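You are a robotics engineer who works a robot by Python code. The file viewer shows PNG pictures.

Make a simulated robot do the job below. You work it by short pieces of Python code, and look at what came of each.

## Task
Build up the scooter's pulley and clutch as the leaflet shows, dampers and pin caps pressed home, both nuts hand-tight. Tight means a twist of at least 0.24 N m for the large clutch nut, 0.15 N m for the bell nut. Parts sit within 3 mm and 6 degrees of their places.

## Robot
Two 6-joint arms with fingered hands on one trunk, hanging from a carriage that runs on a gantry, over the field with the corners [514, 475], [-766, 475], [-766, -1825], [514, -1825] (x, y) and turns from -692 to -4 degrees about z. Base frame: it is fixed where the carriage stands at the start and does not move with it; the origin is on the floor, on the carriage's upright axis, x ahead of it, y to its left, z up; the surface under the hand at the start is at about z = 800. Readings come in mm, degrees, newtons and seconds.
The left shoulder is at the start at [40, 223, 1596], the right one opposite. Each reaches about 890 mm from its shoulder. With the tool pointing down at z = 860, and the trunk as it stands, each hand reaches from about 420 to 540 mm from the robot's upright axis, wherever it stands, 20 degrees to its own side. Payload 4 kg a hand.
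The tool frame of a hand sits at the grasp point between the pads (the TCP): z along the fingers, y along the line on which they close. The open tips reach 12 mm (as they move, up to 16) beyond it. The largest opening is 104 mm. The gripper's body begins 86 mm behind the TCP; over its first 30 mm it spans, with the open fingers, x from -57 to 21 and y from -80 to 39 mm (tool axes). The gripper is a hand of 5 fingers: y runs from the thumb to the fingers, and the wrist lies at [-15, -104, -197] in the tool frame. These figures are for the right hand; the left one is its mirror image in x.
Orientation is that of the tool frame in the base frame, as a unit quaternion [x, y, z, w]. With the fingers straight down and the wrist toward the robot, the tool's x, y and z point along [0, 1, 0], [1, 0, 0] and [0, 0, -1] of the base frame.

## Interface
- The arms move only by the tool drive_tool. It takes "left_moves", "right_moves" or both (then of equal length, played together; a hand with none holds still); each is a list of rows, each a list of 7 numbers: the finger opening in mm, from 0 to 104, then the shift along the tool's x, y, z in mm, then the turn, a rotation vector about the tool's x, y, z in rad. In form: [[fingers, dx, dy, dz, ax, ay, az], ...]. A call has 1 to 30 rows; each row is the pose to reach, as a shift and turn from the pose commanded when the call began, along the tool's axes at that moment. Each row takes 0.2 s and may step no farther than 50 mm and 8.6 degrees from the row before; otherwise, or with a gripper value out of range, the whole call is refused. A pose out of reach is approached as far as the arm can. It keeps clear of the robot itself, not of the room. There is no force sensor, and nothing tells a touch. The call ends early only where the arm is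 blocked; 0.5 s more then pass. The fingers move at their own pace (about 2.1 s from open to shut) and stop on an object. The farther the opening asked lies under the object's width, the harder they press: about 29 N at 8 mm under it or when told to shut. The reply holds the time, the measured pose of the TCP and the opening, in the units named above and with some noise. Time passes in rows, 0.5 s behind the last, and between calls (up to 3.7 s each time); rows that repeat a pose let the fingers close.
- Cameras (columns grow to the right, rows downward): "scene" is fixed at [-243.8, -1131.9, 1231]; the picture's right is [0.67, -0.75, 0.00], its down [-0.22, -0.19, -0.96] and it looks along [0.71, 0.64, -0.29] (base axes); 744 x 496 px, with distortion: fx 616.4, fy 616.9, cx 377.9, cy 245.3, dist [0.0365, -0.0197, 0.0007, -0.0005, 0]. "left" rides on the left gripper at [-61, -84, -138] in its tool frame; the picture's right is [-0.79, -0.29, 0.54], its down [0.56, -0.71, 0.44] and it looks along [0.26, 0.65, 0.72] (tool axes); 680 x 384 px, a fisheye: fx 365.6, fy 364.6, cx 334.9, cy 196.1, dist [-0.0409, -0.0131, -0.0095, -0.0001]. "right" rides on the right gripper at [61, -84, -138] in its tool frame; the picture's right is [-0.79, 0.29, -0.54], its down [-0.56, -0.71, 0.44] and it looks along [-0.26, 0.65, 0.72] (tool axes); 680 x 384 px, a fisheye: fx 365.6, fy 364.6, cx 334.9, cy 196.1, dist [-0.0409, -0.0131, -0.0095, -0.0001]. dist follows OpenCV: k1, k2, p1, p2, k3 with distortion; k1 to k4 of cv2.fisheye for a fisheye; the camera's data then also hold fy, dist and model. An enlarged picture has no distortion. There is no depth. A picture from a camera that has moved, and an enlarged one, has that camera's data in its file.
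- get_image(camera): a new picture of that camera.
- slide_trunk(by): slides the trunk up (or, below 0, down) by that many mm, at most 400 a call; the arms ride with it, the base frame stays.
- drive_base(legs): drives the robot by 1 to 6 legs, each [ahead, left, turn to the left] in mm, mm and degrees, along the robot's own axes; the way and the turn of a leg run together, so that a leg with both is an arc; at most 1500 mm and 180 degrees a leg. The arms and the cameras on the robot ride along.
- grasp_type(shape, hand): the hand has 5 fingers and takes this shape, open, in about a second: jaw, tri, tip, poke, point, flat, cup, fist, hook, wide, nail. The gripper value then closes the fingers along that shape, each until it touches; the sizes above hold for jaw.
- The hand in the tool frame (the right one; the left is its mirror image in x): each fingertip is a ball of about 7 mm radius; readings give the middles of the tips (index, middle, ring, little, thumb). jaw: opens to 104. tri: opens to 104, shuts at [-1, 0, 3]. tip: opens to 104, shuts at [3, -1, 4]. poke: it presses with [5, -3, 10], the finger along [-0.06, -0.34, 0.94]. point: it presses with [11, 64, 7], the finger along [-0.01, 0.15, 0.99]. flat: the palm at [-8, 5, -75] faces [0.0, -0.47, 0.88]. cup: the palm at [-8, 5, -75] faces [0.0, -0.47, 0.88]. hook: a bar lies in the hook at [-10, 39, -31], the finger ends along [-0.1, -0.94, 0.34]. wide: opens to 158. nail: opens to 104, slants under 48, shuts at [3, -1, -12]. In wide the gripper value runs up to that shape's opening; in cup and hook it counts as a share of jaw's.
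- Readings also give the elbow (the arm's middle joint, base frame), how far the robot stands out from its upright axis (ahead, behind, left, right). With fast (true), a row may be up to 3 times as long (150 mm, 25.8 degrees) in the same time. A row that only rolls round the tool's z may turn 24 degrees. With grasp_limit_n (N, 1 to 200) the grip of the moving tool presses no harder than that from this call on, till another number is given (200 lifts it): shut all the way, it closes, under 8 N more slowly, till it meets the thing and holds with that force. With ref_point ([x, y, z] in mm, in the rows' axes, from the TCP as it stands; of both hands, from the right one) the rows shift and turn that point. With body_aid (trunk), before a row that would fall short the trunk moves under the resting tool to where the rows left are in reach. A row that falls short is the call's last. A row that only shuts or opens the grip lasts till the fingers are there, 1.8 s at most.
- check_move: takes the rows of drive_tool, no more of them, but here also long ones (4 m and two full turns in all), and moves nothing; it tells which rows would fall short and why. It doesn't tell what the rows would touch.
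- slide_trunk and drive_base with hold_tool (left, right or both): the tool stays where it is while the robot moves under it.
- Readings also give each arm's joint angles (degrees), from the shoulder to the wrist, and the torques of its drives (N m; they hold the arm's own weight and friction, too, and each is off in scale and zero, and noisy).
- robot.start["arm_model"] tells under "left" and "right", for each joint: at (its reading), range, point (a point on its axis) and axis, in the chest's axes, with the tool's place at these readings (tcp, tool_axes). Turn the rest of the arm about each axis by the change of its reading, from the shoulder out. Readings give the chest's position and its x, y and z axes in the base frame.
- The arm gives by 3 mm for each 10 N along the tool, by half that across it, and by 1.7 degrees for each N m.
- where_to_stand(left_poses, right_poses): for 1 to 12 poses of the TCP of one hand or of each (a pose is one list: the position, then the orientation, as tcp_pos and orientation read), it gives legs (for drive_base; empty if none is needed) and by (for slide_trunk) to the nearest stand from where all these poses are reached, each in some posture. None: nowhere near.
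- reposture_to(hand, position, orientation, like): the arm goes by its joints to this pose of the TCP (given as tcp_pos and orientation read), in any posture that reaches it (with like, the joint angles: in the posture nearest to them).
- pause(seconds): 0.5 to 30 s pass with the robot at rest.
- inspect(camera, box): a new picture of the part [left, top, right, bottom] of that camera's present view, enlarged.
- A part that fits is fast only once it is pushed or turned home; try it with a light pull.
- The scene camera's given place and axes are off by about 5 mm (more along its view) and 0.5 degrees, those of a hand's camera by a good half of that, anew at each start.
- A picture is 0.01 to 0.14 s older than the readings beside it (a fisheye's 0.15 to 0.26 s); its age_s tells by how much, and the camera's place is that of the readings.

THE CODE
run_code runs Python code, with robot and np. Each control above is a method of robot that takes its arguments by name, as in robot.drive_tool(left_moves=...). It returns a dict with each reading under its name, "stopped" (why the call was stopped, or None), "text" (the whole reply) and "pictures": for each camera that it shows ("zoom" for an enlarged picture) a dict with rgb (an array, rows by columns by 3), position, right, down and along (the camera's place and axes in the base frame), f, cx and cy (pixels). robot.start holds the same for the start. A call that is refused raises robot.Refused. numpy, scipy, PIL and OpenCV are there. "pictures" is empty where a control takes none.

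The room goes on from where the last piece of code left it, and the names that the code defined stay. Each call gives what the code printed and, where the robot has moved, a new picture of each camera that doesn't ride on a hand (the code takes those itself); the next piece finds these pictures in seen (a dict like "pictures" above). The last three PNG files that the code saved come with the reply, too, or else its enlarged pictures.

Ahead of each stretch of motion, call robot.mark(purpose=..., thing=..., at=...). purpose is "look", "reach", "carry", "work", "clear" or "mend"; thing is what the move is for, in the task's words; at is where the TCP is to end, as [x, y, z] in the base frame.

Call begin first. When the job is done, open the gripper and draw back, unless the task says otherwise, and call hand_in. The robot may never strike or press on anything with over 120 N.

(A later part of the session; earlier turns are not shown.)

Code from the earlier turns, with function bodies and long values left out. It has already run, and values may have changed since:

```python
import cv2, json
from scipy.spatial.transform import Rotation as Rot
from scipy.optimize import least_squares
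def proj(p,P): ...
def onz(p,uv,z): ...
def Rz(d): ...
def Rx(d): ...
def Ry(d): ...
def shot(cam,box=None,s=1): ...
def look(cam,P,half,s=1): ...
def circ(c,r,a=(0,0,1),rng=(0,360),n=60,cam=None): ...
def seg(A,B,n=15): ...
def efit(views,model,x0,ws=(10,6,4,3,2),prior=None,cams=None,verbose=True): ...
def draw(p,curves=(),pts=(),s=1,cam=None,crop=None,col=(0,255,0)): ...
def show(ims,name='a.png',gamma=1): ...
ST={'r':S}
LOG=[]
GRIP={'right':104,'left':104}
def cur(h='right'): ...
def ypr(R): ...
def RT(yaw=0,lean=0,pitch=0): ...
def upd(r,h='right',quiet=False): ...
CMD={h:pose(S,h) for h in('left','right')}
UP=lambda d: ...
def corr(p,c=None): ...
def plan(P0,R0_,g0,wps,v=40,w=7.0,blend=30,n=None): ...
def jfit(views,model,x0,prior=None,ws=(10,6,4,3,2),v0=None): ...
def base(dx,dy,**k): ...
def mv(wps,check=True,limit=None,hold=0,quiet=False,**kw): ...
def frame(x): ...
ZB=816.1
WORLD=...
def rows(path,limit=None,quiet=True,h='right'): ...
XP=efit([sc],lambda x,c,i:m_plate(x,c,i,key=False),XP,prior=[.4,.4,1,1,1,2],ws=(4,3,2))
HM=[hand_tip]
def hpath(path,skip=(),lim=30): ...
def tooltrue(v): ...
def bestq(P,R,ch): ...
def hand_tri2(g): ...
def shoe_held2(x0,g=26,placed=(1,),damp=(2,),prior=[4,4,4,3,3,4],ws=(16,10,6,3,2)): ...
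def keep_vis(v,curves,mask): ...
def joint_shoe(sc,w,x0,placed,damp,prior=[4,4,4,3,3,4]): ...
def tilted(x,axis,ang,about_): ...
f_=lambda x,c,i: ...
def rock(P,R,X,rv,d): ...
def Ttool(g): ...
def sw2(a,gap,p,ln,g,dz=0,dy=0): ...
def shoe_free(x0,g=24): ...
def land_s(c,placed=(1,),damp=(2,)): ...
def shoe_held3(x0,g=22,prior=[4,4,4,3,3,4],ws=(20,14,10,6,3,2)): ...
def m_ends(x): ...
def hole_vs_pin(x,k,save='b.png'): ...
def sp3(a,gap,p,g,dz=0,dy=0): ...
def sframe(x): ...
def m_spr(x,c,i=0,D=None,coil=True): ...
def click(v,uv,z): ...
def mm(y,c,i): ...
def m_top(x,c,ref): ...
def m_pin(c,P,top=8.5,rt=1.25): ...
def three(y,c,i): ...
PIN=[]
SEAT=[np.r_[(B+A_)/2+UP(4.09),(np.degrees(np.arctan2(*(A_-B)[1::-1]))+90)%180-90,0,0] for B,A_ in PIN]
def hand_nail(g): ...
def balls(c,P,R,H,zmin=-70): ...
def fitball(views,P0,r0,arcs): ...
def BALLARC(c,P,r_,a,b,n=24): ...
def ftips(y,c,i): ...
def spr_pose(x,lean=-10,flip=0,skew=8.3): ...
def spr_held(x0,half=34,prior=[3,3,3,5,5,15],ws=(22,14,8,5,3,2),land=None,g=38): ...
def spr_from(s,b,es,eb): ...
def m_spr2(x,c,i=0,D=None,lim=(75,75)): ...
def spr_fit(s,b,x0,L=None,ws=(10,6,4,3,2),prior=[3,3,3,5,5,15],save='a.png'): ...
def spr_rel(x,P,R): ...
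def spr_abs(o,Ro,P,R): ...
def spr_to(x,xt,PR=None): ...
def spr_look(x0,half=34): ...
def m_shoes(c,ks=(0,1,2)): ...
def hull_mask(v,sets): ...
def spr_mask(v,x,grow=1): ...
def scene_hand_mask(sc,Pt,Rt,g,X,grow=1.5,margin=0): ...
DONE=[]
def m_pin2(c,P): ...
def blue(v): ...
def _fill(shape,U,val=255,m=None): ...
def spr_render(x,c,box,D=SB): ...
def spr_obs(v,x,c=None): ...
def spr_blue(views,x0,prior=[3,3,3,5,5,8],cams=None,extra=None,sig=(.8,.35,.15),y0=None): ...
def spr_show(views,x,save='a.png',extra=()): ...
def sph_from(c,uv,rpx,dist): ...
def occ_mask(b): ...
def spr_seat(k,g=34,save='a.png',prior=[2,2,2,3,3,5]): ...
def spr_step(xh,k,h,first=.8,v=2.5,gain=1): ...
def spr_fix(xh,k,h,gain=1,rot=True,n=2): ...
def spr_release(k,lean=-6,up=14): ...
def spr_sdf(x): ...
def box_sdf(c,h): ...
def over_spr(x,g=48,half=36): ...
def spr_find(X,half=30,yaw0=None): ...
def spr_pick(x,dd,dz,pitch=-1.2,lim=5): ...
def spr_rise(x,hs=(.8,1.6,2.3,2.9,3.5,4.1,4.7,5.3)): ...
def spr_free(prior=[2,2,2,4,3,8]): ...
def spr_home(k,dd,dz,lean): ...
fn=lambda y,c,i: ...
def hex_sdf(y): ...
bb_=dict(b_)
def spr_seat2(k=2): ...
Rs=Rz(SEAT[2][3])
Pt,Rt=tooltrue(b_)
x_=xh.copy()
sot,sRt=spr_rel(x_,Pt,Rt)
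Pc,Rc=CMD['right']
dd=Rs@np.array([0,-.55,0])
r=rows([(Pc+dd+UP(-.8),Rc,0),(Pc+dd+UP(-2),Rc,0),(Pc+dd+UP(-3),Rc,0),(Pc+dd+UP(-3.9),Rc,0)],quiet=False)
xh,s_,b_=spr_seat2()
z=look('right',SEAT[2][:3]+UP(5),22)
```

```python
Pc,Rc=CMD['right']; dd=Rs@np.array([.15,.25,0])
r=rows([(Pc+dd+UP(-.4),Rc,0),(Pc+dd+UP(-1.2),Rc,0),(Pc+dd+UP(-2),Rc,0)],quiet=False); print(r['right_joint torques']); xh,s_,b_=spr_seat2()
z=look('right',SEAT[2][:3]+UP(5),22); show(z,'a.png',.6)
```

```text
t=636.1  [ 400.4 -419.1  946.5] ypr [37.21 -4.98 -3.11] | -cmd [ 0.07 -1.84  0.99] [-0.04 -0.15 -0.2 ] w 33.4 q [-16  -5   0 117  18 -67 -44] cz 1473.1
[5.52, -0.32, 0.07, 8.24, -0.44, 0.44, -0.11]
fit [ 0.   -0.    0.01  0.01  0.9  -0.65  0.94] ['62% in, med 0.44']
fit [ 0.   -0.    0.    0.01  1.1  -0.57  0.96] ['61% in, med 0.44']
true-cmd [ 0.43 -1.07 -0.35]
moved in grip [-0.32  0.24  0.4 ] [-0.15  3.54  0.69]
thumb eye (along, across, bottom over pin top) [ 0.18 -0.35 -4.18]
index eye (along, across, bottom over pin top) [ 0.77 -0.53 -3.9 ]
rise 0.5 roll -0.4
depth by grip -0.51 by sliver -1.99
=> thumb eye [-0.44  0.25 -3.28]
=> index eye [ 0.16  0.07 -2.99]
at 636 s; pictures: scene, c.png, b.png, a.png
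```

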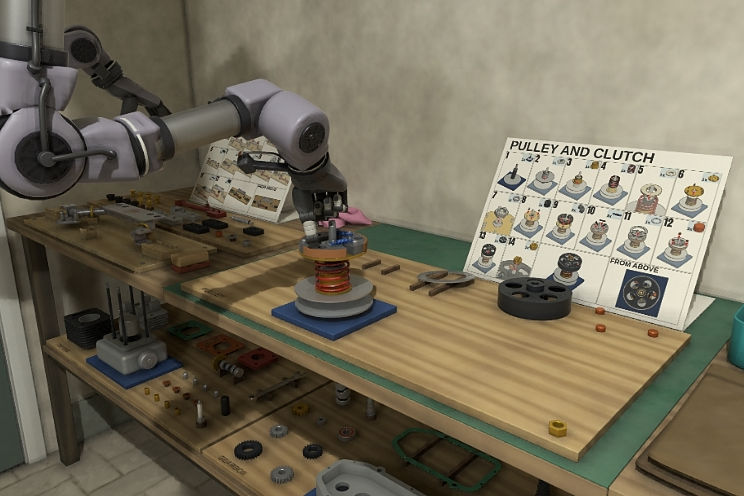

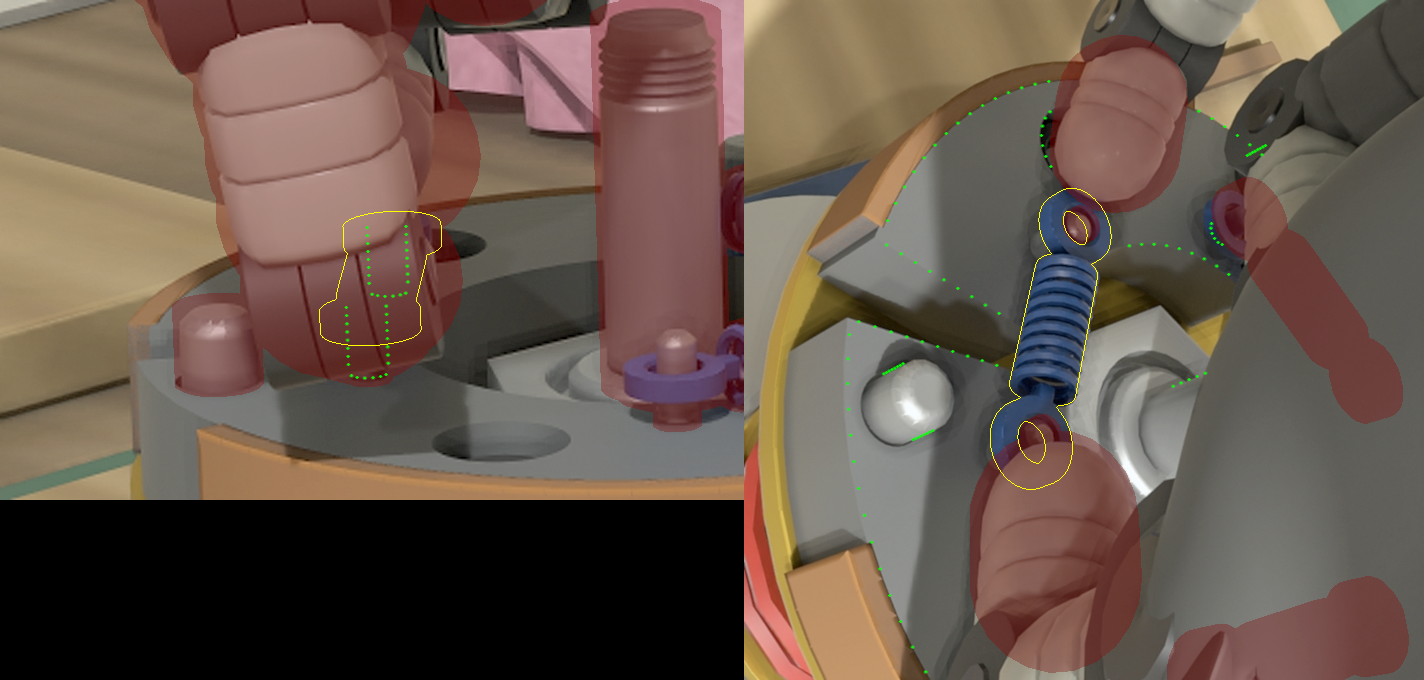

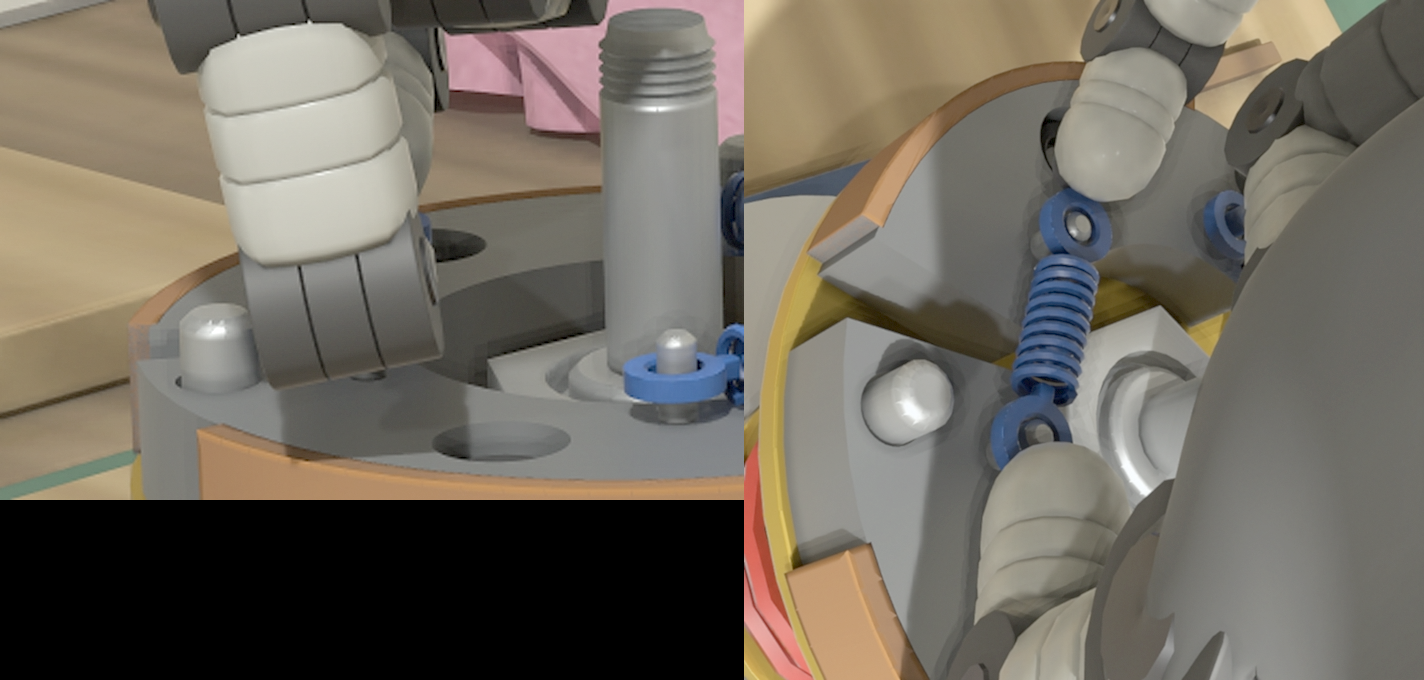

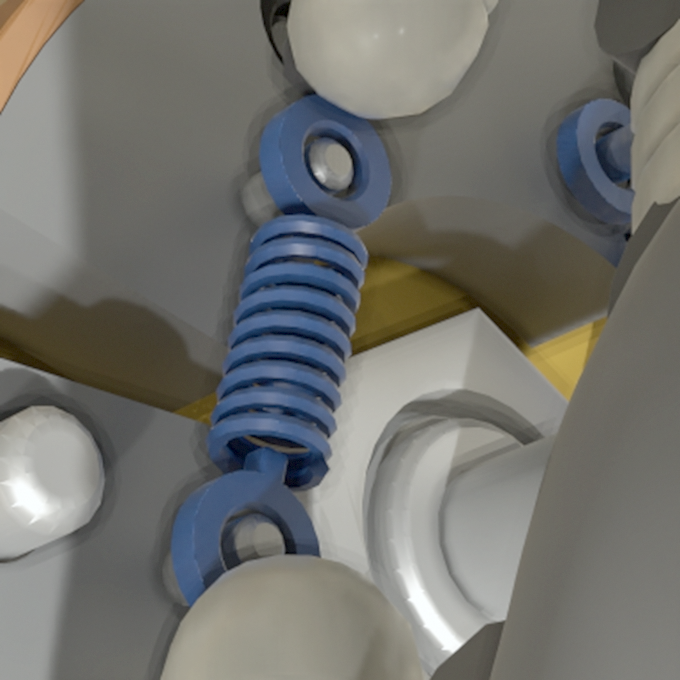

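```python
s_,b_=spr_release(2,lean=-4)
sr=look('scene',np.array([665,-485,826.]),58); show(sr,'b.png',.8)
```

```text
t=637.8  [ 399.7 -416.8  960.7] ypr [37.48 -8.59 -3.35] | -cmd [-0.98  0.84  0.77] [ 0.16  0.23 -0.13] w 47.0 q [-17  -8   0 119  14 -67 -47] cz 1473.1
[[9.3, 29.1, -11.3], [-10.2, -3.9, -46.8], [-26.2, -6.7, -54.7], [-41.3, -9.8, -62.1], [1.4, -32.5, -13.0]]
at 638 s; pictures: scene, a.png, b.png
```

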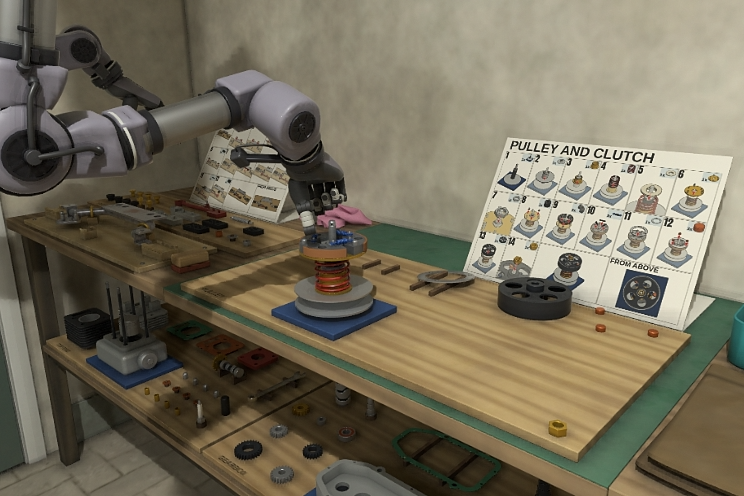

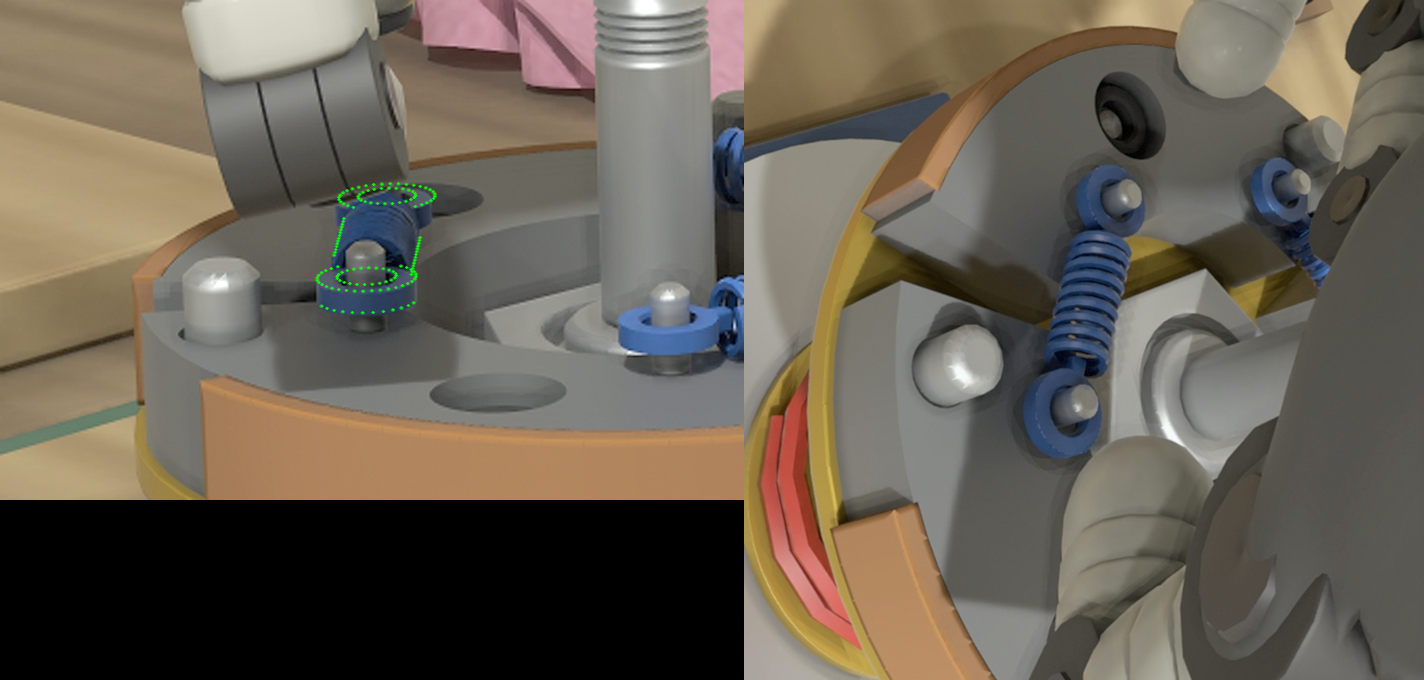

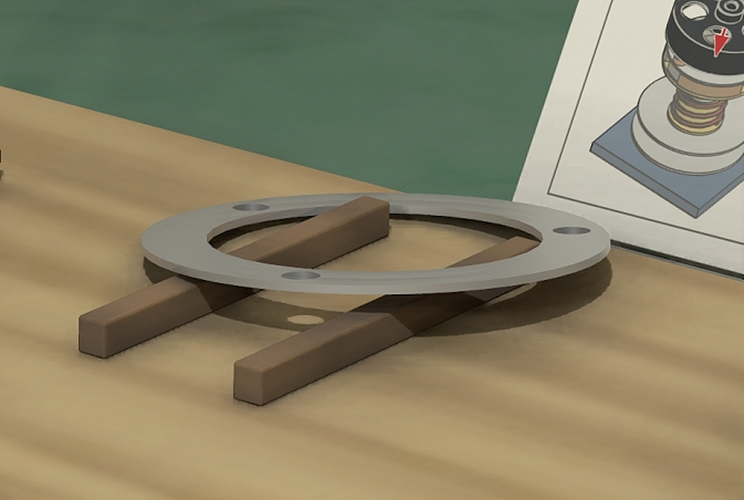

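```python
DONE.append(SEAT[2].copy()); WORLD['b2']=spr_sdf(SEAT[2])
RD=dict(ro=53.5,ri=38.5,t=2.0,rh=4.3)
def m_ring(x,c,i=0,D=None,ref=None):
    "x: centre of the top face, tilts, angle of a hole"
    D=D or RD; C,A,pt=frame(x); o=[circ(pt(47.04,120*k),D['rh'],A,n=16) for k in range(3)]; Cr,Ar,ptr=frame(x if ref is None else ref); e=c['position']-Cr
    a0=np.degrees(np.arctan2(e@(ptr(1,90)-Cr),e@(ptr(1,0)-Cr))); a0=round(a0/5)*5 if ref is None else D.setdefault('a%d'%(np.linalg.norm(e)>500),a0)
    arc=lambda r_,a,b,z,n:np.array([pt(r_,t,z) for t in np.linspace(a,b,n)])
    return o+[arc(D['ro'],a0+95,a0+265,0,40),arc(D['ro'],a0-75,a0+75,-D['t'],36),arc(D['ri'],a0-80,a0+80,0,30),arc(D['ri'],a0+110,a0+250,-D['t'],26)]
cs=corr(sr); uv=np.array([(300,275),(572,230),(250,207)])
def f(x): C,A,pt=frame(x); return np.r_[(proj(cs,np.array([pt(47.04,120*k) for k in range(3)]))-uv).ravel()]
xr=least_squares(f,[672,-485,827,5,0,190]).x; print(xr,f(xr))
Dk=dict(RD); fr=lambda y,c,i:m_ring(y[:6],c,i,dict(Dk,ro=y[6],ri=y[7],t=y[8],rh=y[9]))
y=efit([sr],fr,np.r_[xr,53.5,38.5,2,4.3],prior=[5,5,5,3,3,3,1,1,.5,.3],ws=(8,5,3,2)); show(draw(sr,fr(y,cs,0)),'a.png',.8)
C,A,pt=frame(y[:6]); print([(t,np.round(pt(53,t-y[5],-2)-UP(ZB),1).tolist()) for t in range(0,360,45)])
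```

```text
[ 669.99 -481.67  827.12    5.67    6.47  195.38] [-0.  0. -0.  0.  0. -0.]
fit [ 670.28 -481.46  826.98    5.61    6.41  195.41   54.72   39.22    2.04    4.35] ['98% in, med 0.11']
[(0, [722.8, -482.3, 3.8]), (45, [707.4, -444.8, 1.1]), (90, [670.1, -429.0, 3.0]), (135, [632.8, -444.0, 8.3]), (180, [617.3, -481.1, 14.0]), (225, [632.8, -518.5, 16.7]), (270, [670.1, -534.4, 14.8]), (315, [707.4, -519.3, 9.5])]
at 638 s; pictures: a.png
```

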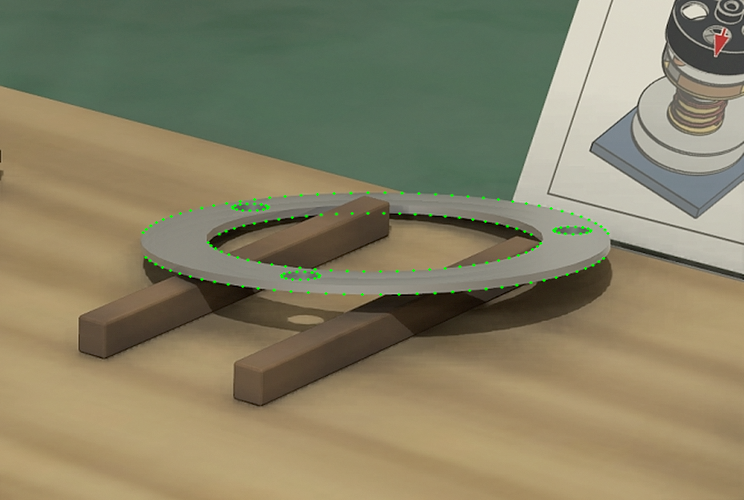

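```python
RD.update(ro=54.8,ri=39.2,t=2.0,rh=4.35); XR=y[:6].copy()
for L in LOG:
    if L.get('right_shape') in('wide','jaw') and L['clock']>60:
        R_=Rot.from_quat(L['right_orientation']).as_matrix(); ft=np.array(L['right_fingertips']); W_=ft@R_.T+L['right_tcp_pos']
        print(L['clock'],L['right_shape'],np.round(L['right_tcp_pos']).astype(int),np.round(ypr(R_)).astype(int),L['right_grip_width'],'y',ft[:,1].round().astype(int),'z',ft[:,2].round().astype(int),'h',(W_[:,2]-ZB).round().astype(int))
```

```text
78.6 wide [ 661 -280  895] [ 0 -7  0] 156.1 y [ 84  85  76  70 -84] z [-16 -15 -13 -30 -14] h [ 93  95  96 116  93]
80.8 wide [ 660 -289  835] [ 0 -7  0] 123.3 y [ 68  69  70  64 -68] z [ -3  -1  -6 -25  -3] h [21 21 29 51 22]
81.8 wide [ 663 -287  828] [ 0 -7  0] 121.4 y [ 66  67  68  63 -68] z [ -2  -1  -5 -23  -2] h [13 14 21 42 14]
83.3 wide [ 667 -286  835] [ 0 -7  0] 92.2 y [ 45  47  54  50 -40] z [  6   4   0 -15   6] h [11 15 22 40 14]
84.7 wide [ 662 -286  839] [ 0 -7  0] 96.0 y [ 49  54  54  50 -54] z [  6   4   0 -15   3] h [15 20 26 44 20]
90.2 wide [ 662 -286  839] [ 0 -7  0] 117.4 y [ 64  68  68  62 -68] z [  1   0  -6 -23  -4] h [20 24 32 52 26]
91.7 wide [ 661 -289  825] [ 0 -7  0] 117.4 y [ 65  68  68  62 -68] z [  0   0  -6 -23  -4] h [ 7 11 19 39 13]
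92.4 wide [ 662 -288  824] [ 0 -7  0] 114.8 y [ 64  65  65  58 -65] z [  1   1  -2 -21  -2] h [ 6  9 14 35 10]
93.7 wide [ 662 -287  826] [ 0 -7  0] 103.7 y [ 58  58  52  49 -60] z [  3   3   2 -14   3] h [ 5  7 12 30  7]
95.2 wide [ 661 -290  852] [ 0 -7  0] 93.7 y [ 54  54  54  51 -57] z [  4   4   1 -17   2] h [31 33 39 59 34]
99.4 wide [ 532 -340  945] [-108    2    3] 124.0 y [ 68  70  69  64 -69] z [ -3  -2  -6 -26  -4] h [128 127 130 148 136]
100.9 wide [ 646 -296  946] [-108    2    3] 124.0 y [ 68  70  69  64 -69] z [ -3  -2  -6 -26  -4] h [129 128 131 149 137]
102.4 wide [ 647 -294  867] [-108    2    3] 127.7 y [ 68  70  70  63 -71] z [ -5  -3  -6 -23  -5] h [53 50 52 69 59]
104.3 wide [ 651 -294  830] [-108    2    3] 117.3 y [ 64  65  65  61 -67] z [ -1   2  -3 -22  -2] h [12  9 13 31 20]
105.4 wide [ 652 -293  833] [-108    3    3] 100.4 y [ 57  59  53  51 -58] z [  4   4   0 -16   2] h [11  9 13 28 18]
107.1 wide [ 650 -295  858] [-108    2    3] 86.2 y [ 50  51  50  49 -52] z [  4   4   0 -15   3] h [36 35 38 52 41]
109.2 wide [ 644 -278  828] [-91   0  -6] 125.1 y [ 70  69  70  62 -70] z [ -3  -2  -6 -23  -4] h [22 22 26 42  8]
111.2 wide [ 643 -315  830] [-91   0  -6] 125.2 y [ 70  69  70  62 -70] z [ -3  -2  -6 -23  -4] h [24 23 27 43 10]
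113.4 wide [ 642 -350  828] [-91   0  -6] 123.6 y [ 70  69  70  65 -69] z [ -3  -2  -6 -25  -4] h [22 21 25 44  8]
115.5 wide [ 640 -339  822] [-85   0   0] 117.1 y [ 64  65  65  60 -66] z [  0   0  -3 -22  -2] h [ 6  7  9 28  7]
116.2 wide [ 640 -342  824] [-85   0   0] 113.1 y [ 61  62  63  59 -60] z [  1   2  -1 -22   0] h [ 7  7 10 30  8]
117.2 wide [ 641 -343  826] [-85   0   0] 104.8 y [ 59  59  55  50 -58] z [  3   3   0 -16   2] h [ 7  7 10 26  8]
118.9 wide [ 639 -342  835] [-85   0   0] 54.6 y [ 35  35  37  37 -34] z [  4   4   1 -12   3] h [15 15 18 31 16]
122.1 wide [ 635 -305  866] [-42   0  -7] 125.2 y [ 68  70  69  61 -71] z [ -4  -2  -6 -23  -4] h [63 61 65 81 45]
124.9 wide [ 665 -331  831] [-39   0  -7] 123.3 y [ 68  70  69  63 -71] z [ -4  -2  -6 -25  -4] h [27 25 29 47 10]
126.9 wide [ 665 -312  830] [-60   0  -7] 123.3 y [ 68  70  69  63 -71] z [ -4  -2  -6 -25  -4] h [27 25 29 47  9]
129.2 wide [ 681 -341  830] [-60   0  -7] 123.4 y [ 68  70  69  63 -70] z [ -4  -2  -6 -25  -3] h [26 25 29 46  8]
132.8 wide [ 685 -327  833] [6 1 7] 121.2 y [ 67  68  68  65 -68] z [ -2  -2  -5 -24  -4] h [11 10 12 32 28]
134.1 wide [ 681 -327  819] [6 1 7] 117.2 y [ 66  67  67  62 -68] z [ -1   0  -4 -23  -3] h [-4 -6 -2 17 14]
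134.8 wide [ 682 -330  820] [6 1 7] 117.4 y [ 62  66  64  59 -64] z [  0   0  -2 -21  -1] h [-4 -5 -3 16 12]
136.3 wide [ 682 -329  819] [6 1 7] 98.5 y [ 62  62  57  53 -56] z [  2   2   1 -18   2] h [-6 -7 -5 14  8]
137.8 wide [ 681 -330  826] [6 1 7] 100.1 y [ 60  61  57  53 -58] z [  2   1   1 -18   2] h [ 1  2  2 20 15]
138.8 wide [ 681 -330  826] [6 1 7] 100.7 y [ 60  61  57  53 -58] z [  2   3   1 -18   2] h [ 1 -1  1 20 15]
140.1 wide [ 683 -330  821] [6 1 7] 100.5 y [ 61  61  57  53 -57] z [  2   2   1 -18   2] h [-5 -5 -4 15 10]
141.2 wide [ 684 -329  822] [6 1 7] 104.2 y [ 59  58  52  50 -57] z [  3   4   1 -16   3] h [-4 -6 -2 15 10]
142.9 wide [ 688 -331  836] [6 1 8] 87.7 y [ 46  49  44  44 -30] z [  5   4   0 -12   7] h [ 8 10 13 26 17]
144.5 wide [ 684 -330  854] [6 1 7] 94.3 y [ 57  57  56  50 -58] z [  4   4   0 -16   1] h [27 27 30 46 44]
146.0 wide [ 684 -330  854] [6 1 7] 123.1 y [ 70  70  70  65 -70] z [ -3  -2  -6 -25  -3] h [32 30 35 54 49]
148.9 wide [ 691 -330  828] [ 2  0 -5] 125.3 y [ 70  70  70  65 -70] z [ -4  -2  -6 -25  -3] h [22 20 25 43  9]
150.5 wide [ 681 -332  819] [5 1 6] 119.7 y [ 65  67  67  62 -67] z [ -1   1  -4 -23  -2] h [-3 -5 -1 18 13]
151.2 wide [ 680 -329  819] [5 1 6] 115.4 y [ 64  65  64  59 -63] z [  0   1  -3 -21   0] h [-4 -6 -2 17  9]
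152.9 wide [ 680 -328  819] [5 1 6] 108.1 y [ 59  57  53  50 -58] z [  3   3   0 -16   1] h [-7 -7 -3 12  8]
154.4 wide [ 679 -329  828] [5 1 6] 105.4 y [ 58  57  51  50 -60] z [  3   3   1 -16   2] h [ 3  2  6 22 17]
155.4 wide [ 679 -329  828] [5 1 6] 105.5 y [ 58  58  52  50 -59] z [  3   4   1 -16   1] h [ 3  2  5 22 18]
156.7 wide [ 680 -330  824] [5 1 6] 105.3 y [ 58  57  51  50 -60] z [  4   3   0 -16   2] h [-1 -2  2 18 12]
158.2 wide [ 679 -329  821] [5 1 6] 117.4 y [ 65  67  66  61 -66] z [  0   0  -3 -22  -2] h [-1 -2  1 20 14]
159.2 wide [ 680 -334  818] [5 1 6] 116.6 y [ 65  64  65  60 -65] z [  0   1  -3 -21  -2] h [-6 -7 -3 16 10]
161.3 wide [ 680 -335  819] [5 1 6] 98.1 y [ 60  58  54  52 -61] z [  2   4   0 -16   1] h [-5 -8 -4 12  9]
163.2 wide [ 680 -335  830] [5 1 6] 95.6 y [ 56  56  49  48 -55] z [  4   5   0 -15   3] h [ 4  3  8 22 17]
165.3 wide [ 669 -335  863] [5 0 0] 125.3 y [ 69  70  70  62 -70] z [ -3  -2  -6 -23  -4] h [50 49 52 69 50]
168.3 wide [ 670 -334  863] [5 0 0] 125.1 y [ 69  70  70  63 -70] z [ -3  -2  -6 -24  -4] h [50 49 52 71 50]
171.2 wide [ 693 -334  824] [2 0 2] 123.4 y [ 69  70  70  63 -68] z [ -3  -2  -6 -24  -3] h [ 9  7 11 30 13]
172.8 wide [ 681 -337  819] [6 1 7] 118.5 y [ 64  65  65  61 -65] z [ -1   0  -3 -23  -3] h [-4 -5 -3 17 14]
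173.5 wide [ 682 -335  821] [6 1 7] 115.7 y [ 63  65  65  59 -63] z [  0   2  -3 -21  -2] h [-3 -5 -1 17 15]
175.0 wide [ 683 -335  822] [6 1 7] 98.2 y [ 59  59  54  51 -60] z [  3   5   0 -16   1] h [-4 -6 -1 15 12]
176.9 wide [ 685 -334  835] [6 1 7] 93.8 y [ 49  50  49  46 -49] z [  6   4   0 -14   4] h [ 7  8 12 26 21]
179.4 wide [ 645 -309  894] [-33  -5  17] 97.5 y [ 54  56  57  51 -58] z [  4   4   0 -17   2] h [57 59 64 83 93]
at 638 s; pictures: none, as the robot has not moved
```

```python
for L in LOG:
    if 179<L['clock']<300:
        R_=Rot.from_quat(L['right_orientation']).as_matrix(); ft=np.array(L['right_fingertips'])
        print(L['clock'],L['right_shape'],np.round(L['right_tcp_pos']).astype(int),np.round(ypr(R_)).astype(int),L['right_grip_width'],ft[[0,1,4]].round().astype(int).ravel(),np.round(L['right_joint angles']).astype(int),np.round(L['robot x, y, heading'][:2]).astype(int),int(L['chest position'][2]))
```

```text
179.4 wide [ 645 -309  894] [-33  -5  17] 97.5 [ 11  54   4 -10  56   4   1 -58   2] [ 23  -4   0  60 -19 -69  36] [105 -34] 1471
180.3 tri [ 645 -309  894] [-33  -5  17] 95.9 [ 11  58   3 -10  59   4   0 -59   2] [ 23  -4   0  60 -19 -69  36] [105 -34] 1471
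181.8 tri [ 736 -359  894] [-33  -5  17] 96.5 [ 11  58   3 -10  59   4   0 -59   0] [ 23  -4   0  60 -19 -69  36] [192 -88] 1472
184.6 tri [ 729 -359  866] [-33  -5  17] 35.1 [  9  24   5 -10  24   3   1 -24   3] [ 23  -4   0  54 -19 -64  38] [193 -88] 1472
186.2 tri [ 720 -358  832] [-32  -5  17] 28.3 [  7  21   4 -10  21   3   0 -21   3] [ 23  -3   0  47 -20 -57  40] [193 -88] 1472
187.1 tri [ 721 -358  835] [-32  -5  17] 18.4 [  7  11   2 -10  12   2   1  -6   0] [ 23  -3   0  47 -20 -57  40] [193 -88] 1472
189.6 tri [ 722 -360  835] [-32  -5  17] 1.7 [  6   2   4 -10  12   4  -1  -4   2] [ 23  -3   0  47 -20 -57  40] [193 -88] 1472
191.5 tri [ 722 -358  847] [-32  -5  17] 0.1 [  4   0   3 -10  12   4  -3  -5   1] [ 22  -3   0  52 -19 -60  38] [193 -88] 1472
193.5 tri [ 721 -359  860] [-32  -5  17] 0.1 [  4   0   3 -10  11   4  -2  -5   2] [ 21  -3   0  56 -19 -63  37] [193 -88] 1472
196.8 tri [ 428 -479 1014] [-81 -12  14] 0.1 [  5  -2   2 -10   3   1  -4   3  -2] [ -22   19    0  128   -7 -113   79] [193 -88] 1472
197.8 tri [ 428 -479 1014] [-81 -12  14] 0.1 [  5  -2   2 -10   3   1  -4   3  -2] [ -22   19    0  128   -7 -113   79] [193 -88] 1472
202.8 tri [ 428 -479 1012] [-81 -12  14] 0.1 [  5  -2   2 -10   3   1  -4   3  -2] [  18    2    0   86  -24 -109   68] [ -24 -127] 1471
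207.1 tri [ 396 -538  864] [145 -52  49] 14.4 [  7  14   4 -10  15   4   0 -16   3] [ -4  33   0  75  74 -62 153] [ -24 -127] 1471
208.6 tri [ 428 -534  855] [145 -52  49] 14.4 [  7  14   4 -10  15   4   0 -16   3] [  4  29   0  67  71 -64 150] [ -24 -127] 1471
210.1 tri [ 428 -534  855] [145 -52  49] 0.0 [  7   5   4 -10   7   5  -1  -7   2] [  4  29   0  67  71 -64 150] [ -24 -127] 1471
212.6 tri [ 430 -537  880] [128 -64  76] 0.0 [  6   5   5 -10   4   3   0  -6   3] [-11  27   0  82  67 -33 144] [ -24 -127] 1471
214.6 tri [ 430 -537  880] [127 -66  76] 0.0 [  6   5   5 -10   4   3   0  -6   3] [-11  27   0  82  68 -33 143] [ -24 -127] 1471
219.1 tri [ 402 -472  988] [ 44 151  83] 0.0 [  7   4   4 -10   4   3  -1  -8   3] [  1  39   0  74 100 -76  81] [ -24 -127] 1471
221.2 tri [ 402 -476  944] [ 64 171  81] 0.0 [  7   4   4 -10   4   4   0  -8   3] [ 10  34   0  56  98 -82  71] [ -24 -127] 1471
223.6 tri [ 402 -475  928] [ 60 166  82] 0.0 [  7   4   4 -10   4   4   0  -8   3] [ 14  32   0  46  94 -84  65] [ -24 -127] 1471
225.2 tri [ 402 -475  928] [ 61 167  82] 16.2 [  7  15   3 -10  15   4   0 -16   3] [ 15  32   0  46  95 -84  64] [ -24 -127] 1471
226.6 tri [ 393 -505  926] [ 61 167  82] 16.2 [  7  15   3 -10  15   4   0 -16   3] [ 20  33   0  34  94 -88  58] [ -24 -127] 1471
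230.7 tri [ 372 -573  842] [-30   0   0] 44.4 [  8  30   4 -10  30   4  -1 -30   2] [ -9  18   0  80  -6 -40  41] [ -24 -127] 1471
232.1 tri [ 374 -570  828] [-30   0  -1] 43.1 [  8  28   4 -10  28   4  -1 -30   2] [ -9  16   0  76 -10 -35  43] [ -24 -127] 1471
233.4 tri [ 374 -571  827] [-30   0  -1] 27.8 [  8  19   4 -10  20   4   0 -24   3] [ -9  16   0  75 -10 -35  43] [ -24 -127] 1471
234.8 tri [ 375 -571  843] [-30   0  -1] 27.2 [  7  19   3 -10  20   4   0 -24   3] [-10  17   0  80  -8 -38  43] [ -24 -127] 1471
238.9 tri [ 420 -431  961] [ 8 -1 -1] 28.1 [  8  20   4 -10  20   4   0 -24   3] [ -7  10   0 108  12 -63  -6] [ -24 -127] 1471
241.0 tri [ 421 -430  949] [ 8  0 -1] 28.7 [  7  19   4 -10  18   3   0 -24   3] [ -6   9   0 106  13 -61  -7] [ -24 -127] 1471
243.4 tri [ 423 -434  949] [-51   0  -1] 27.2 [  8  19   5 -10  20   4   0 -24   3] [ -1  -7   0  93 -38 -69  56] [ -24 -127] 1471
246.5 tri [ 419 -430  944] [ 9  0 -1] 38.8 [  7  26   5 -10  25   4   0 -27   4] [ -6  10   0 105  15 -61  -8] [ -24 -127] 1471
249.3 tri [ 424 -433  944] [-53   0  -1] 27.0 [  6  19   4 -10  21   4   1 -24   3] [ -1  -7   0  92 -39 -69  58] [ -24 -127] 1472
255.1 tri [ 422 -432  944] [-53   0   0] 27.7 [  7  21   4 -10  21   4   1 -22   3] [ -1  -7   0  93 -37 -70  57] [ -24 -127] 1472
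258.2 tri [ 419 -430  943] [2 0 0] 39.7 [  8  26   4 -10  27   4   0 -27   3] [ -6   8   0 104   8 -61   0] [ -24 -127] 1472
261.1 tri [ 421 -432  945] [-53   0   0] 28.3 [  7  22   4  -9  21   4   2 -21   4] [ -1  -7   0  93 -37 -70  58] [ -24 -127] 1472
266.7 tri [ 422 -433  944] [-54   0   0] 26.8 [  7  20   4  -9  21   4   0 -22   3] [ -1  -7   0  92 -38 -70  59] [ -24 -127] 1472
272.5 tri [ 422 -432  944] [-54   0   0] 27.2 [  7  20   4  -9  21   4   1 -22   3] [ -1  -7   0  92 -38 -70  58] [ -24 -127] 1472
278.8 tri [ 422 -432  945] [-54   0   0] 29.5 [  6  19   4 -10  20   4   1 -22   1] [ -1  -7   0  92 -38 -70  58] [ -24 -127] 1472
284.5 tri [ 422 -432  944] [-54   0   0] 26.6 [  7  20   4 -10  21   5   1 -22   2] [ -1  -7   0  92 -38 -70  58] [ -24 -127] 1472
290.4 tri [ 422 -432  945] [-54   0   0] 24.6 [  7  20   4 -10  21   5   1 -22   2] [ -1  -7   0  92 -38 -70  59] [ -24 -127] 1472
296.5 tri [ 422 -433  945] [-54   0   0] 26.4 [  8  19   4 -10  21   5   1 -22   2] [  0  -7   0  92 -38 -70  59] [ -24 -127] 1472
at 638 s; pictures: none, as the robot has not moved
```

```python
cs=corr(sr)
for uv in((79,352),(106,359),(234,398),(261,406),(389,236)): print(uv,onz(cs,uv,ZB))
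for uv in((79,316),(106,323),(365,197),(389,203),(234,362),(261,370),(515,237),(537,241)): print('top',uv,onz(cs,uv,ZB+10))
def band(x,a,inside,rel=0,zc=0,lean=0):
    "tri pinch on the ring's band at world angle a; rel: pitch of the hand against the ring"
    C,A,pt=frame(x); t=a-x[5]; rad=pt(1,t)-C; y=rad if inside=='t' else -rad; R=np.c_[np.cross(y,-A),y,-A]@Rx(rel)@Ry(lean)
    return pt(46.6 if inside=='i' else 46.4,t,-1+zc)-R@np.array([-1,0,1.1]),R
P1,R1=band(XR,182,'i',rel=-8); print(P1,ypr(R1))
XF=np.array([649,-483,ZB+12,0,0,195.4]); P2,R2=band(XF,356,'t'); print(P2,ypr(R2))
XT=np.r_[XP[:2],956.4,0,0,XP[5]]; P3,R3=band(XT,315,'t'); P4,R4=band(XT,75,'t')
for bx,by in((80,-125),(110,-125),(140,-125),(170,-125),(110,-180),(140,-180),(110,-80),(140,-80)):
    c_=np.array([bx,by,1472.]); print(bx,by,[bestq(P,R,c_)[0] for P,R in((P1,R1),(P2,R2),(P3,R3),(P3+UP(45),R3),(P4,R4),(P4+UP(45),R4))])
```

```text
(79, 352) [ 588.33 -458.98  816.1 ]
(106, 359) [ 588.93 -466.33  816.1 ]
(234, 398) [ 588.94 -502.59  816.1 ]
(261, 406) [ 589.05 -509.97  816.1 ]
(389, 236) [ 697.88 -466.47  816.1 ]
top (79, 316) [ 585.61 -461.04  826.1 ]
top (106, 323) [ 586.14 -468.41  826.1 ]
top (365, 197) [ 693.83 -461.96  826.1 ]
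top (389, 203) [ 694.08 -468.85  826.1 ]
top (234, 362) [ 585.79 -504.74  826.1 ]
top (261, 370) [ 585.83 -512.14  826.1 ]
top (515, 237) [ 693.89 -505.26  826.1 ]
top (537, 241) [ 694.98 -510.72  826.1 ]
[ 623.75 -481.58  831.64] [ 2.24 -6.19 -2.21]
[ 695.36 -485.24  828.2 ] [-4.  0.  0.]
80 -125 [22, -99, 22, 22, 29, 23]
110 -125 [23, 19, 23, 22, 26, 18]
140 -125 [24, 23, 23, 18, 22, 14]
170 -125 [25, 25, 23, 15, 18, 11]
110 -180 [24, 20, 10, 7, 24, 16]
140 -180 [24, 24, 9, 6, 20, 12]
110 -80 [23, 15, 30, 22, 29, 22]
140 -80 [23, 22, 27, 19, 25, 18]
at 638 s; pictures: none, as the robot has not moved
```

```python
import inspect as _insp
s=shot('scene'); show(cv2.resize(s['rgb'],None,fx=2,fy=2,interpolation=cv2.INTER_CUBIC),'a.png',.8)
rs=look('scene',XR[:3],75); show([rs,draw(rs,m_ring(XR,corr(rs)))],'b.png',.8)
```

```text
at 638 s; pictures: a.png, b.png
```

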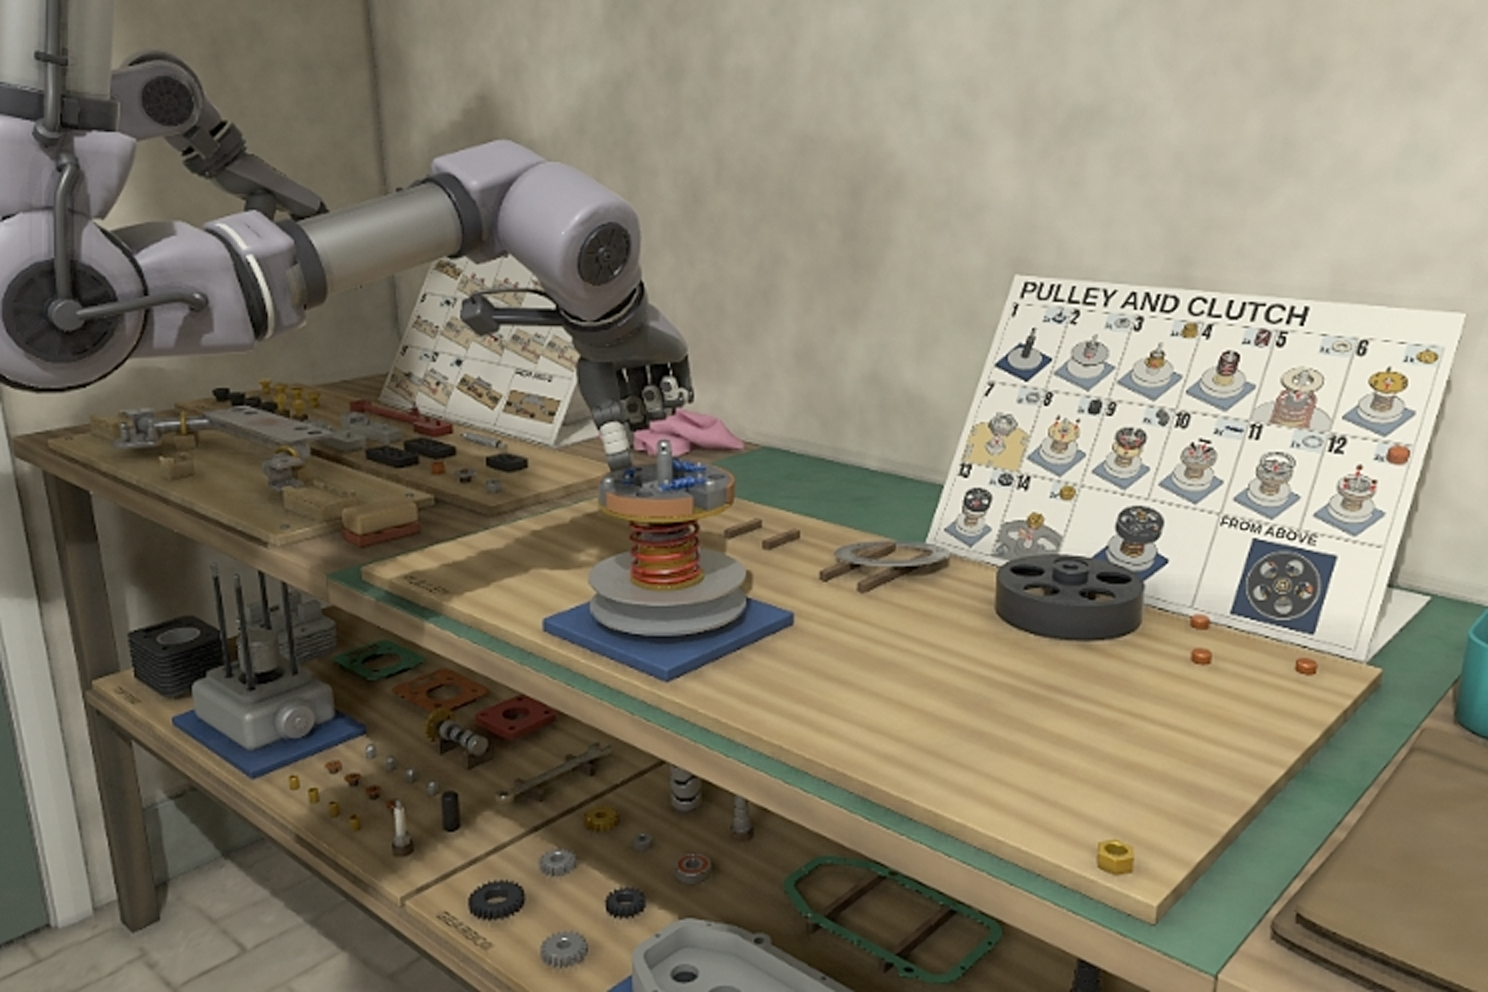

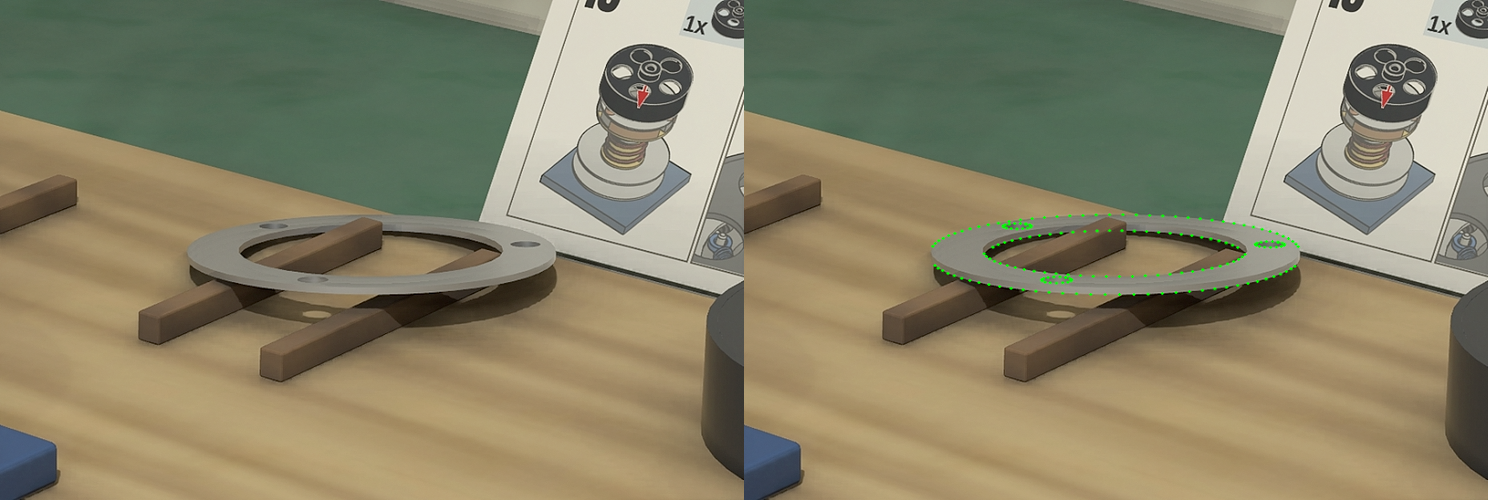

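```python
XF=np.array([649,-484,828.1,0,0,195.4]); XS=np.array([417.3,-434.8,956.5,0,0,154.3])
for rel in(-8,0,8):
    P,R=band(XR,183,'i',rel,0,-6); H=hand_tri2(16); X=H[:,:3]@R.T+P
    print(rel,P,ypr(R),'index',(R@[7.2,15,1.5]+P),'mid',R@[-10,15,1.5]+P,'thumb',R@[0,-15.3,.7]+P)
G1=band(XR,183,'i',6,0,0); G2=band(XF,356.4,'t',0); G3=band(XS,315.3,'t',0); G3b=band(XS,75.3,'t',0)
print(G1[0],ypr(G1[1]),G2[0],ypr(G2[1]),G3[0],ypr(G3[1]))
for b in[(120,-115),(130,-170),(130,-222),(100,-170),(150,-150),(100,-222)]:
    print(b,[bestq(P,R,(b[0],b[1],1473))[0] for P,R in(G1,G2,G3,G3b)])
print(ST['r']['robot x, y, heading'],{k:v for k,v in ST['r'].items() if 'chest' in k})
```

```text
-8 [ 623.77 -482.29  831.61] [  3.23 -12.08  -2.1 ] index [ 638.47 -474.73  829.18] mid [ 639.28 -491.53  832.78] thumb [ 608.54 -483.3   830.36]
0 [ 623.91 -482.29  831.6 ] [  2.38 -12.11   5.85] index [ 638.23 -474.96  827.11] mid [ 639.3  -491.75  830.7 ] thumb [ 608.64 -483.07  832.48]
8 [ 624.04 -482.28  831.58] [  1.5  -12.26  13.81] index [ 637.71 -475.2   825.09] mid [ 639.03 -491.98  828.64] thumb [ 609.03 -482.82  834.56]
[ 624.04 -482.38  831.7 ] [ 1.73 -6.21 11.82] [ 695.37 -485.92  828.2 ] [-3.6  0.   0. ] [ 450.98 -466.73  956.6 ] [-44.7   0.    0. ]
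(120, -115) [31, 20, 25, 25]
(130, -170) [25, 22, 12, 21]
(130, -222) [19, 21, 0, 20]
(100, -170) [25, 17, 12, 25]
(150, -150) [28, 24, 16, 20]
(100, -222) [19, 18, 1, 20]
[21.8, -222.1, -0.4] {'chest position': [21.3, -225.5, 1473.1], 'chest axes': [[1.0, -0.0031, 0.0001], [0.0031, 1.0, 0.0001], [-0.0001, -0.0001, 1.0]]}
at 638 s; pictures: none, as the robot has not moved
```

```python
G1=band(XR,184.5,'i',6,0,0); P0,R0c=CMD['right']
Hh=np.array([590,-478,925.]); Rh=RT(4,-3,3)
wps=[(P0+UP(45),R0c,47,25),(np.array([490,-445,1005.]),RT(22,-6,0),60),(Hh,Rh,80)]
path=plan(*CMD['right'],GRIP['right'],wps); print(len(path),hpath(path[1:]),bestq(Hh,Rh,(21.3,-225.5,1473))[0])
robot.mark(purpose='reach',thing='retainer ring',at=[float(v) for v in G1[0]])
r=mv(wps)
r=base(98,107,hold_tool='right')
r=upd(robot.grasp_type(shape='tri',hand='right')); GRIP['right']=104; HM[0]=hand_tri2
print(CMD['right'][0],ypr(CMD['right'][1]),cur()[0],ypr(cur()[1]))
h=look('right',XR[:3],85); rs=look('scene',XR[:3],75); h['vp']=np.zeros(6)
show([draw(h,m_ring(XR,corr(h))),rs],'b.png',.8)
```

```text
10 {} 20
t=640.3  [ 590.4 -478.7  925.8] ypr [ 3.73 -3.14  3.02] | -cmd [ 0.4 -0.7  0.8] [-0.15  0.01 -0.27] w 81.0 q [ 16  -3   0  75  -4 -57  -4] cz 1473.1
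base [  21.8 -222.1   -0.4] -> [ 120.7 -120.5   -0.3]
t=644.0  [ 590.4 -477.5  926. ] ypr [ 3.81 -3.14  3.03] | -cmd [0.4 0.5 1. ] [-0.15  0.02 -0.18] w 81.1 q [  0  14   0  94  13 -60  -4] cz 1472.1
t=644.9  [ 590.4 -477.5  926. ] ypr [ 3.81 -3.14  3.03] | -cmd [0.4 0.5 1. ] [-0.15  0.02 -0.18] w 93.0 q [  0  14   0  94  13 -60  -4] cz 1472.1
[ 590. -478.  925.] [ 4. -3.  3.] [ 590.4 -477.5  926. ] [ 3.81 -3.14  3.03]
at 645 s; pictures: scene, b.png
```

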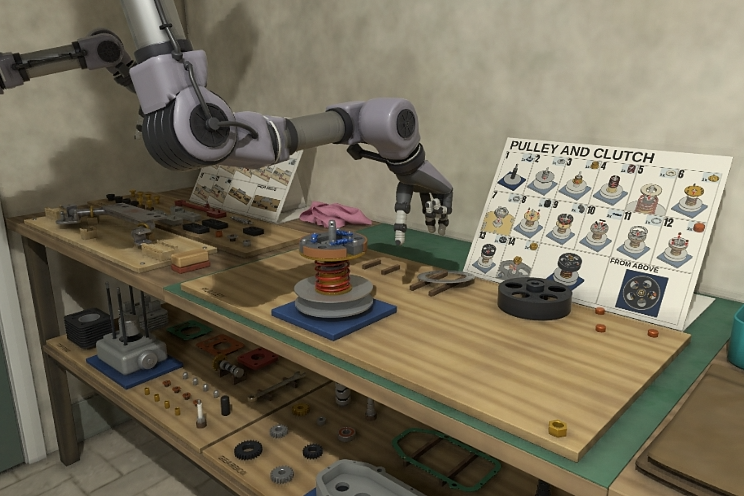

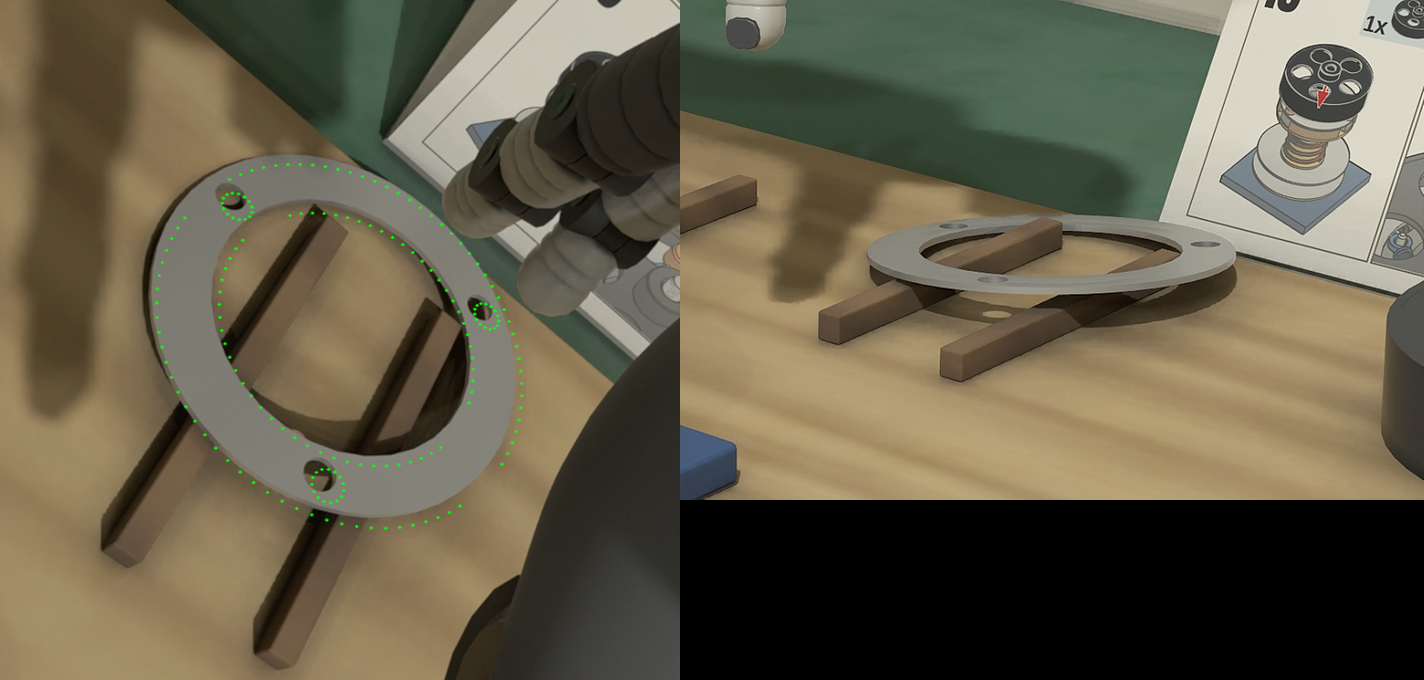

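```python
RD.pop('a0',None); RD.pop('a1',None)
x=jfit([rs,h],lambda x,c,i:m_ring(x,c,i,ref=XR),XR,prior=[2,2,1.5,1,1,2],ws=(14,10,6,4,3,2))
Pt,Rt=tooltrue(h); print('true-cmd',Pt-CMD['right'][0],np.array(ypr(Rt))-ypr(CMD['right'][1]))
def stick(y0,y1,x0=588.5,x1=698,zt=825.8): return [seg([x0,y,zt],[x1,y,zt],20) for y in(y0,y1)]+[seg([x_,y0,zt],[x_,y1,zt],4) for x_ in(x0,x1)]
show([draw(h,m_ring(x,corr(h))+stick(-459,-466.4)+stick(-502.6,-510)),draw(rs,m_ring(x,corr(rs))+stick(-459,-466.4)+stick(-502.6,-510))],'b.png',.8)
XR1=x
```

```text
fit [ 670.93 -481.01  826.73    5.59    6.41  195.28   -0.      0.     -0.      1.      1.11    0.52] ['97% in, med 0.09', '95% in, med 0.18']
true-cmd [-3.   -1.99  1.  ] [-0.43 -0.16  0.25]
at 645 s; pictures: b.png
```

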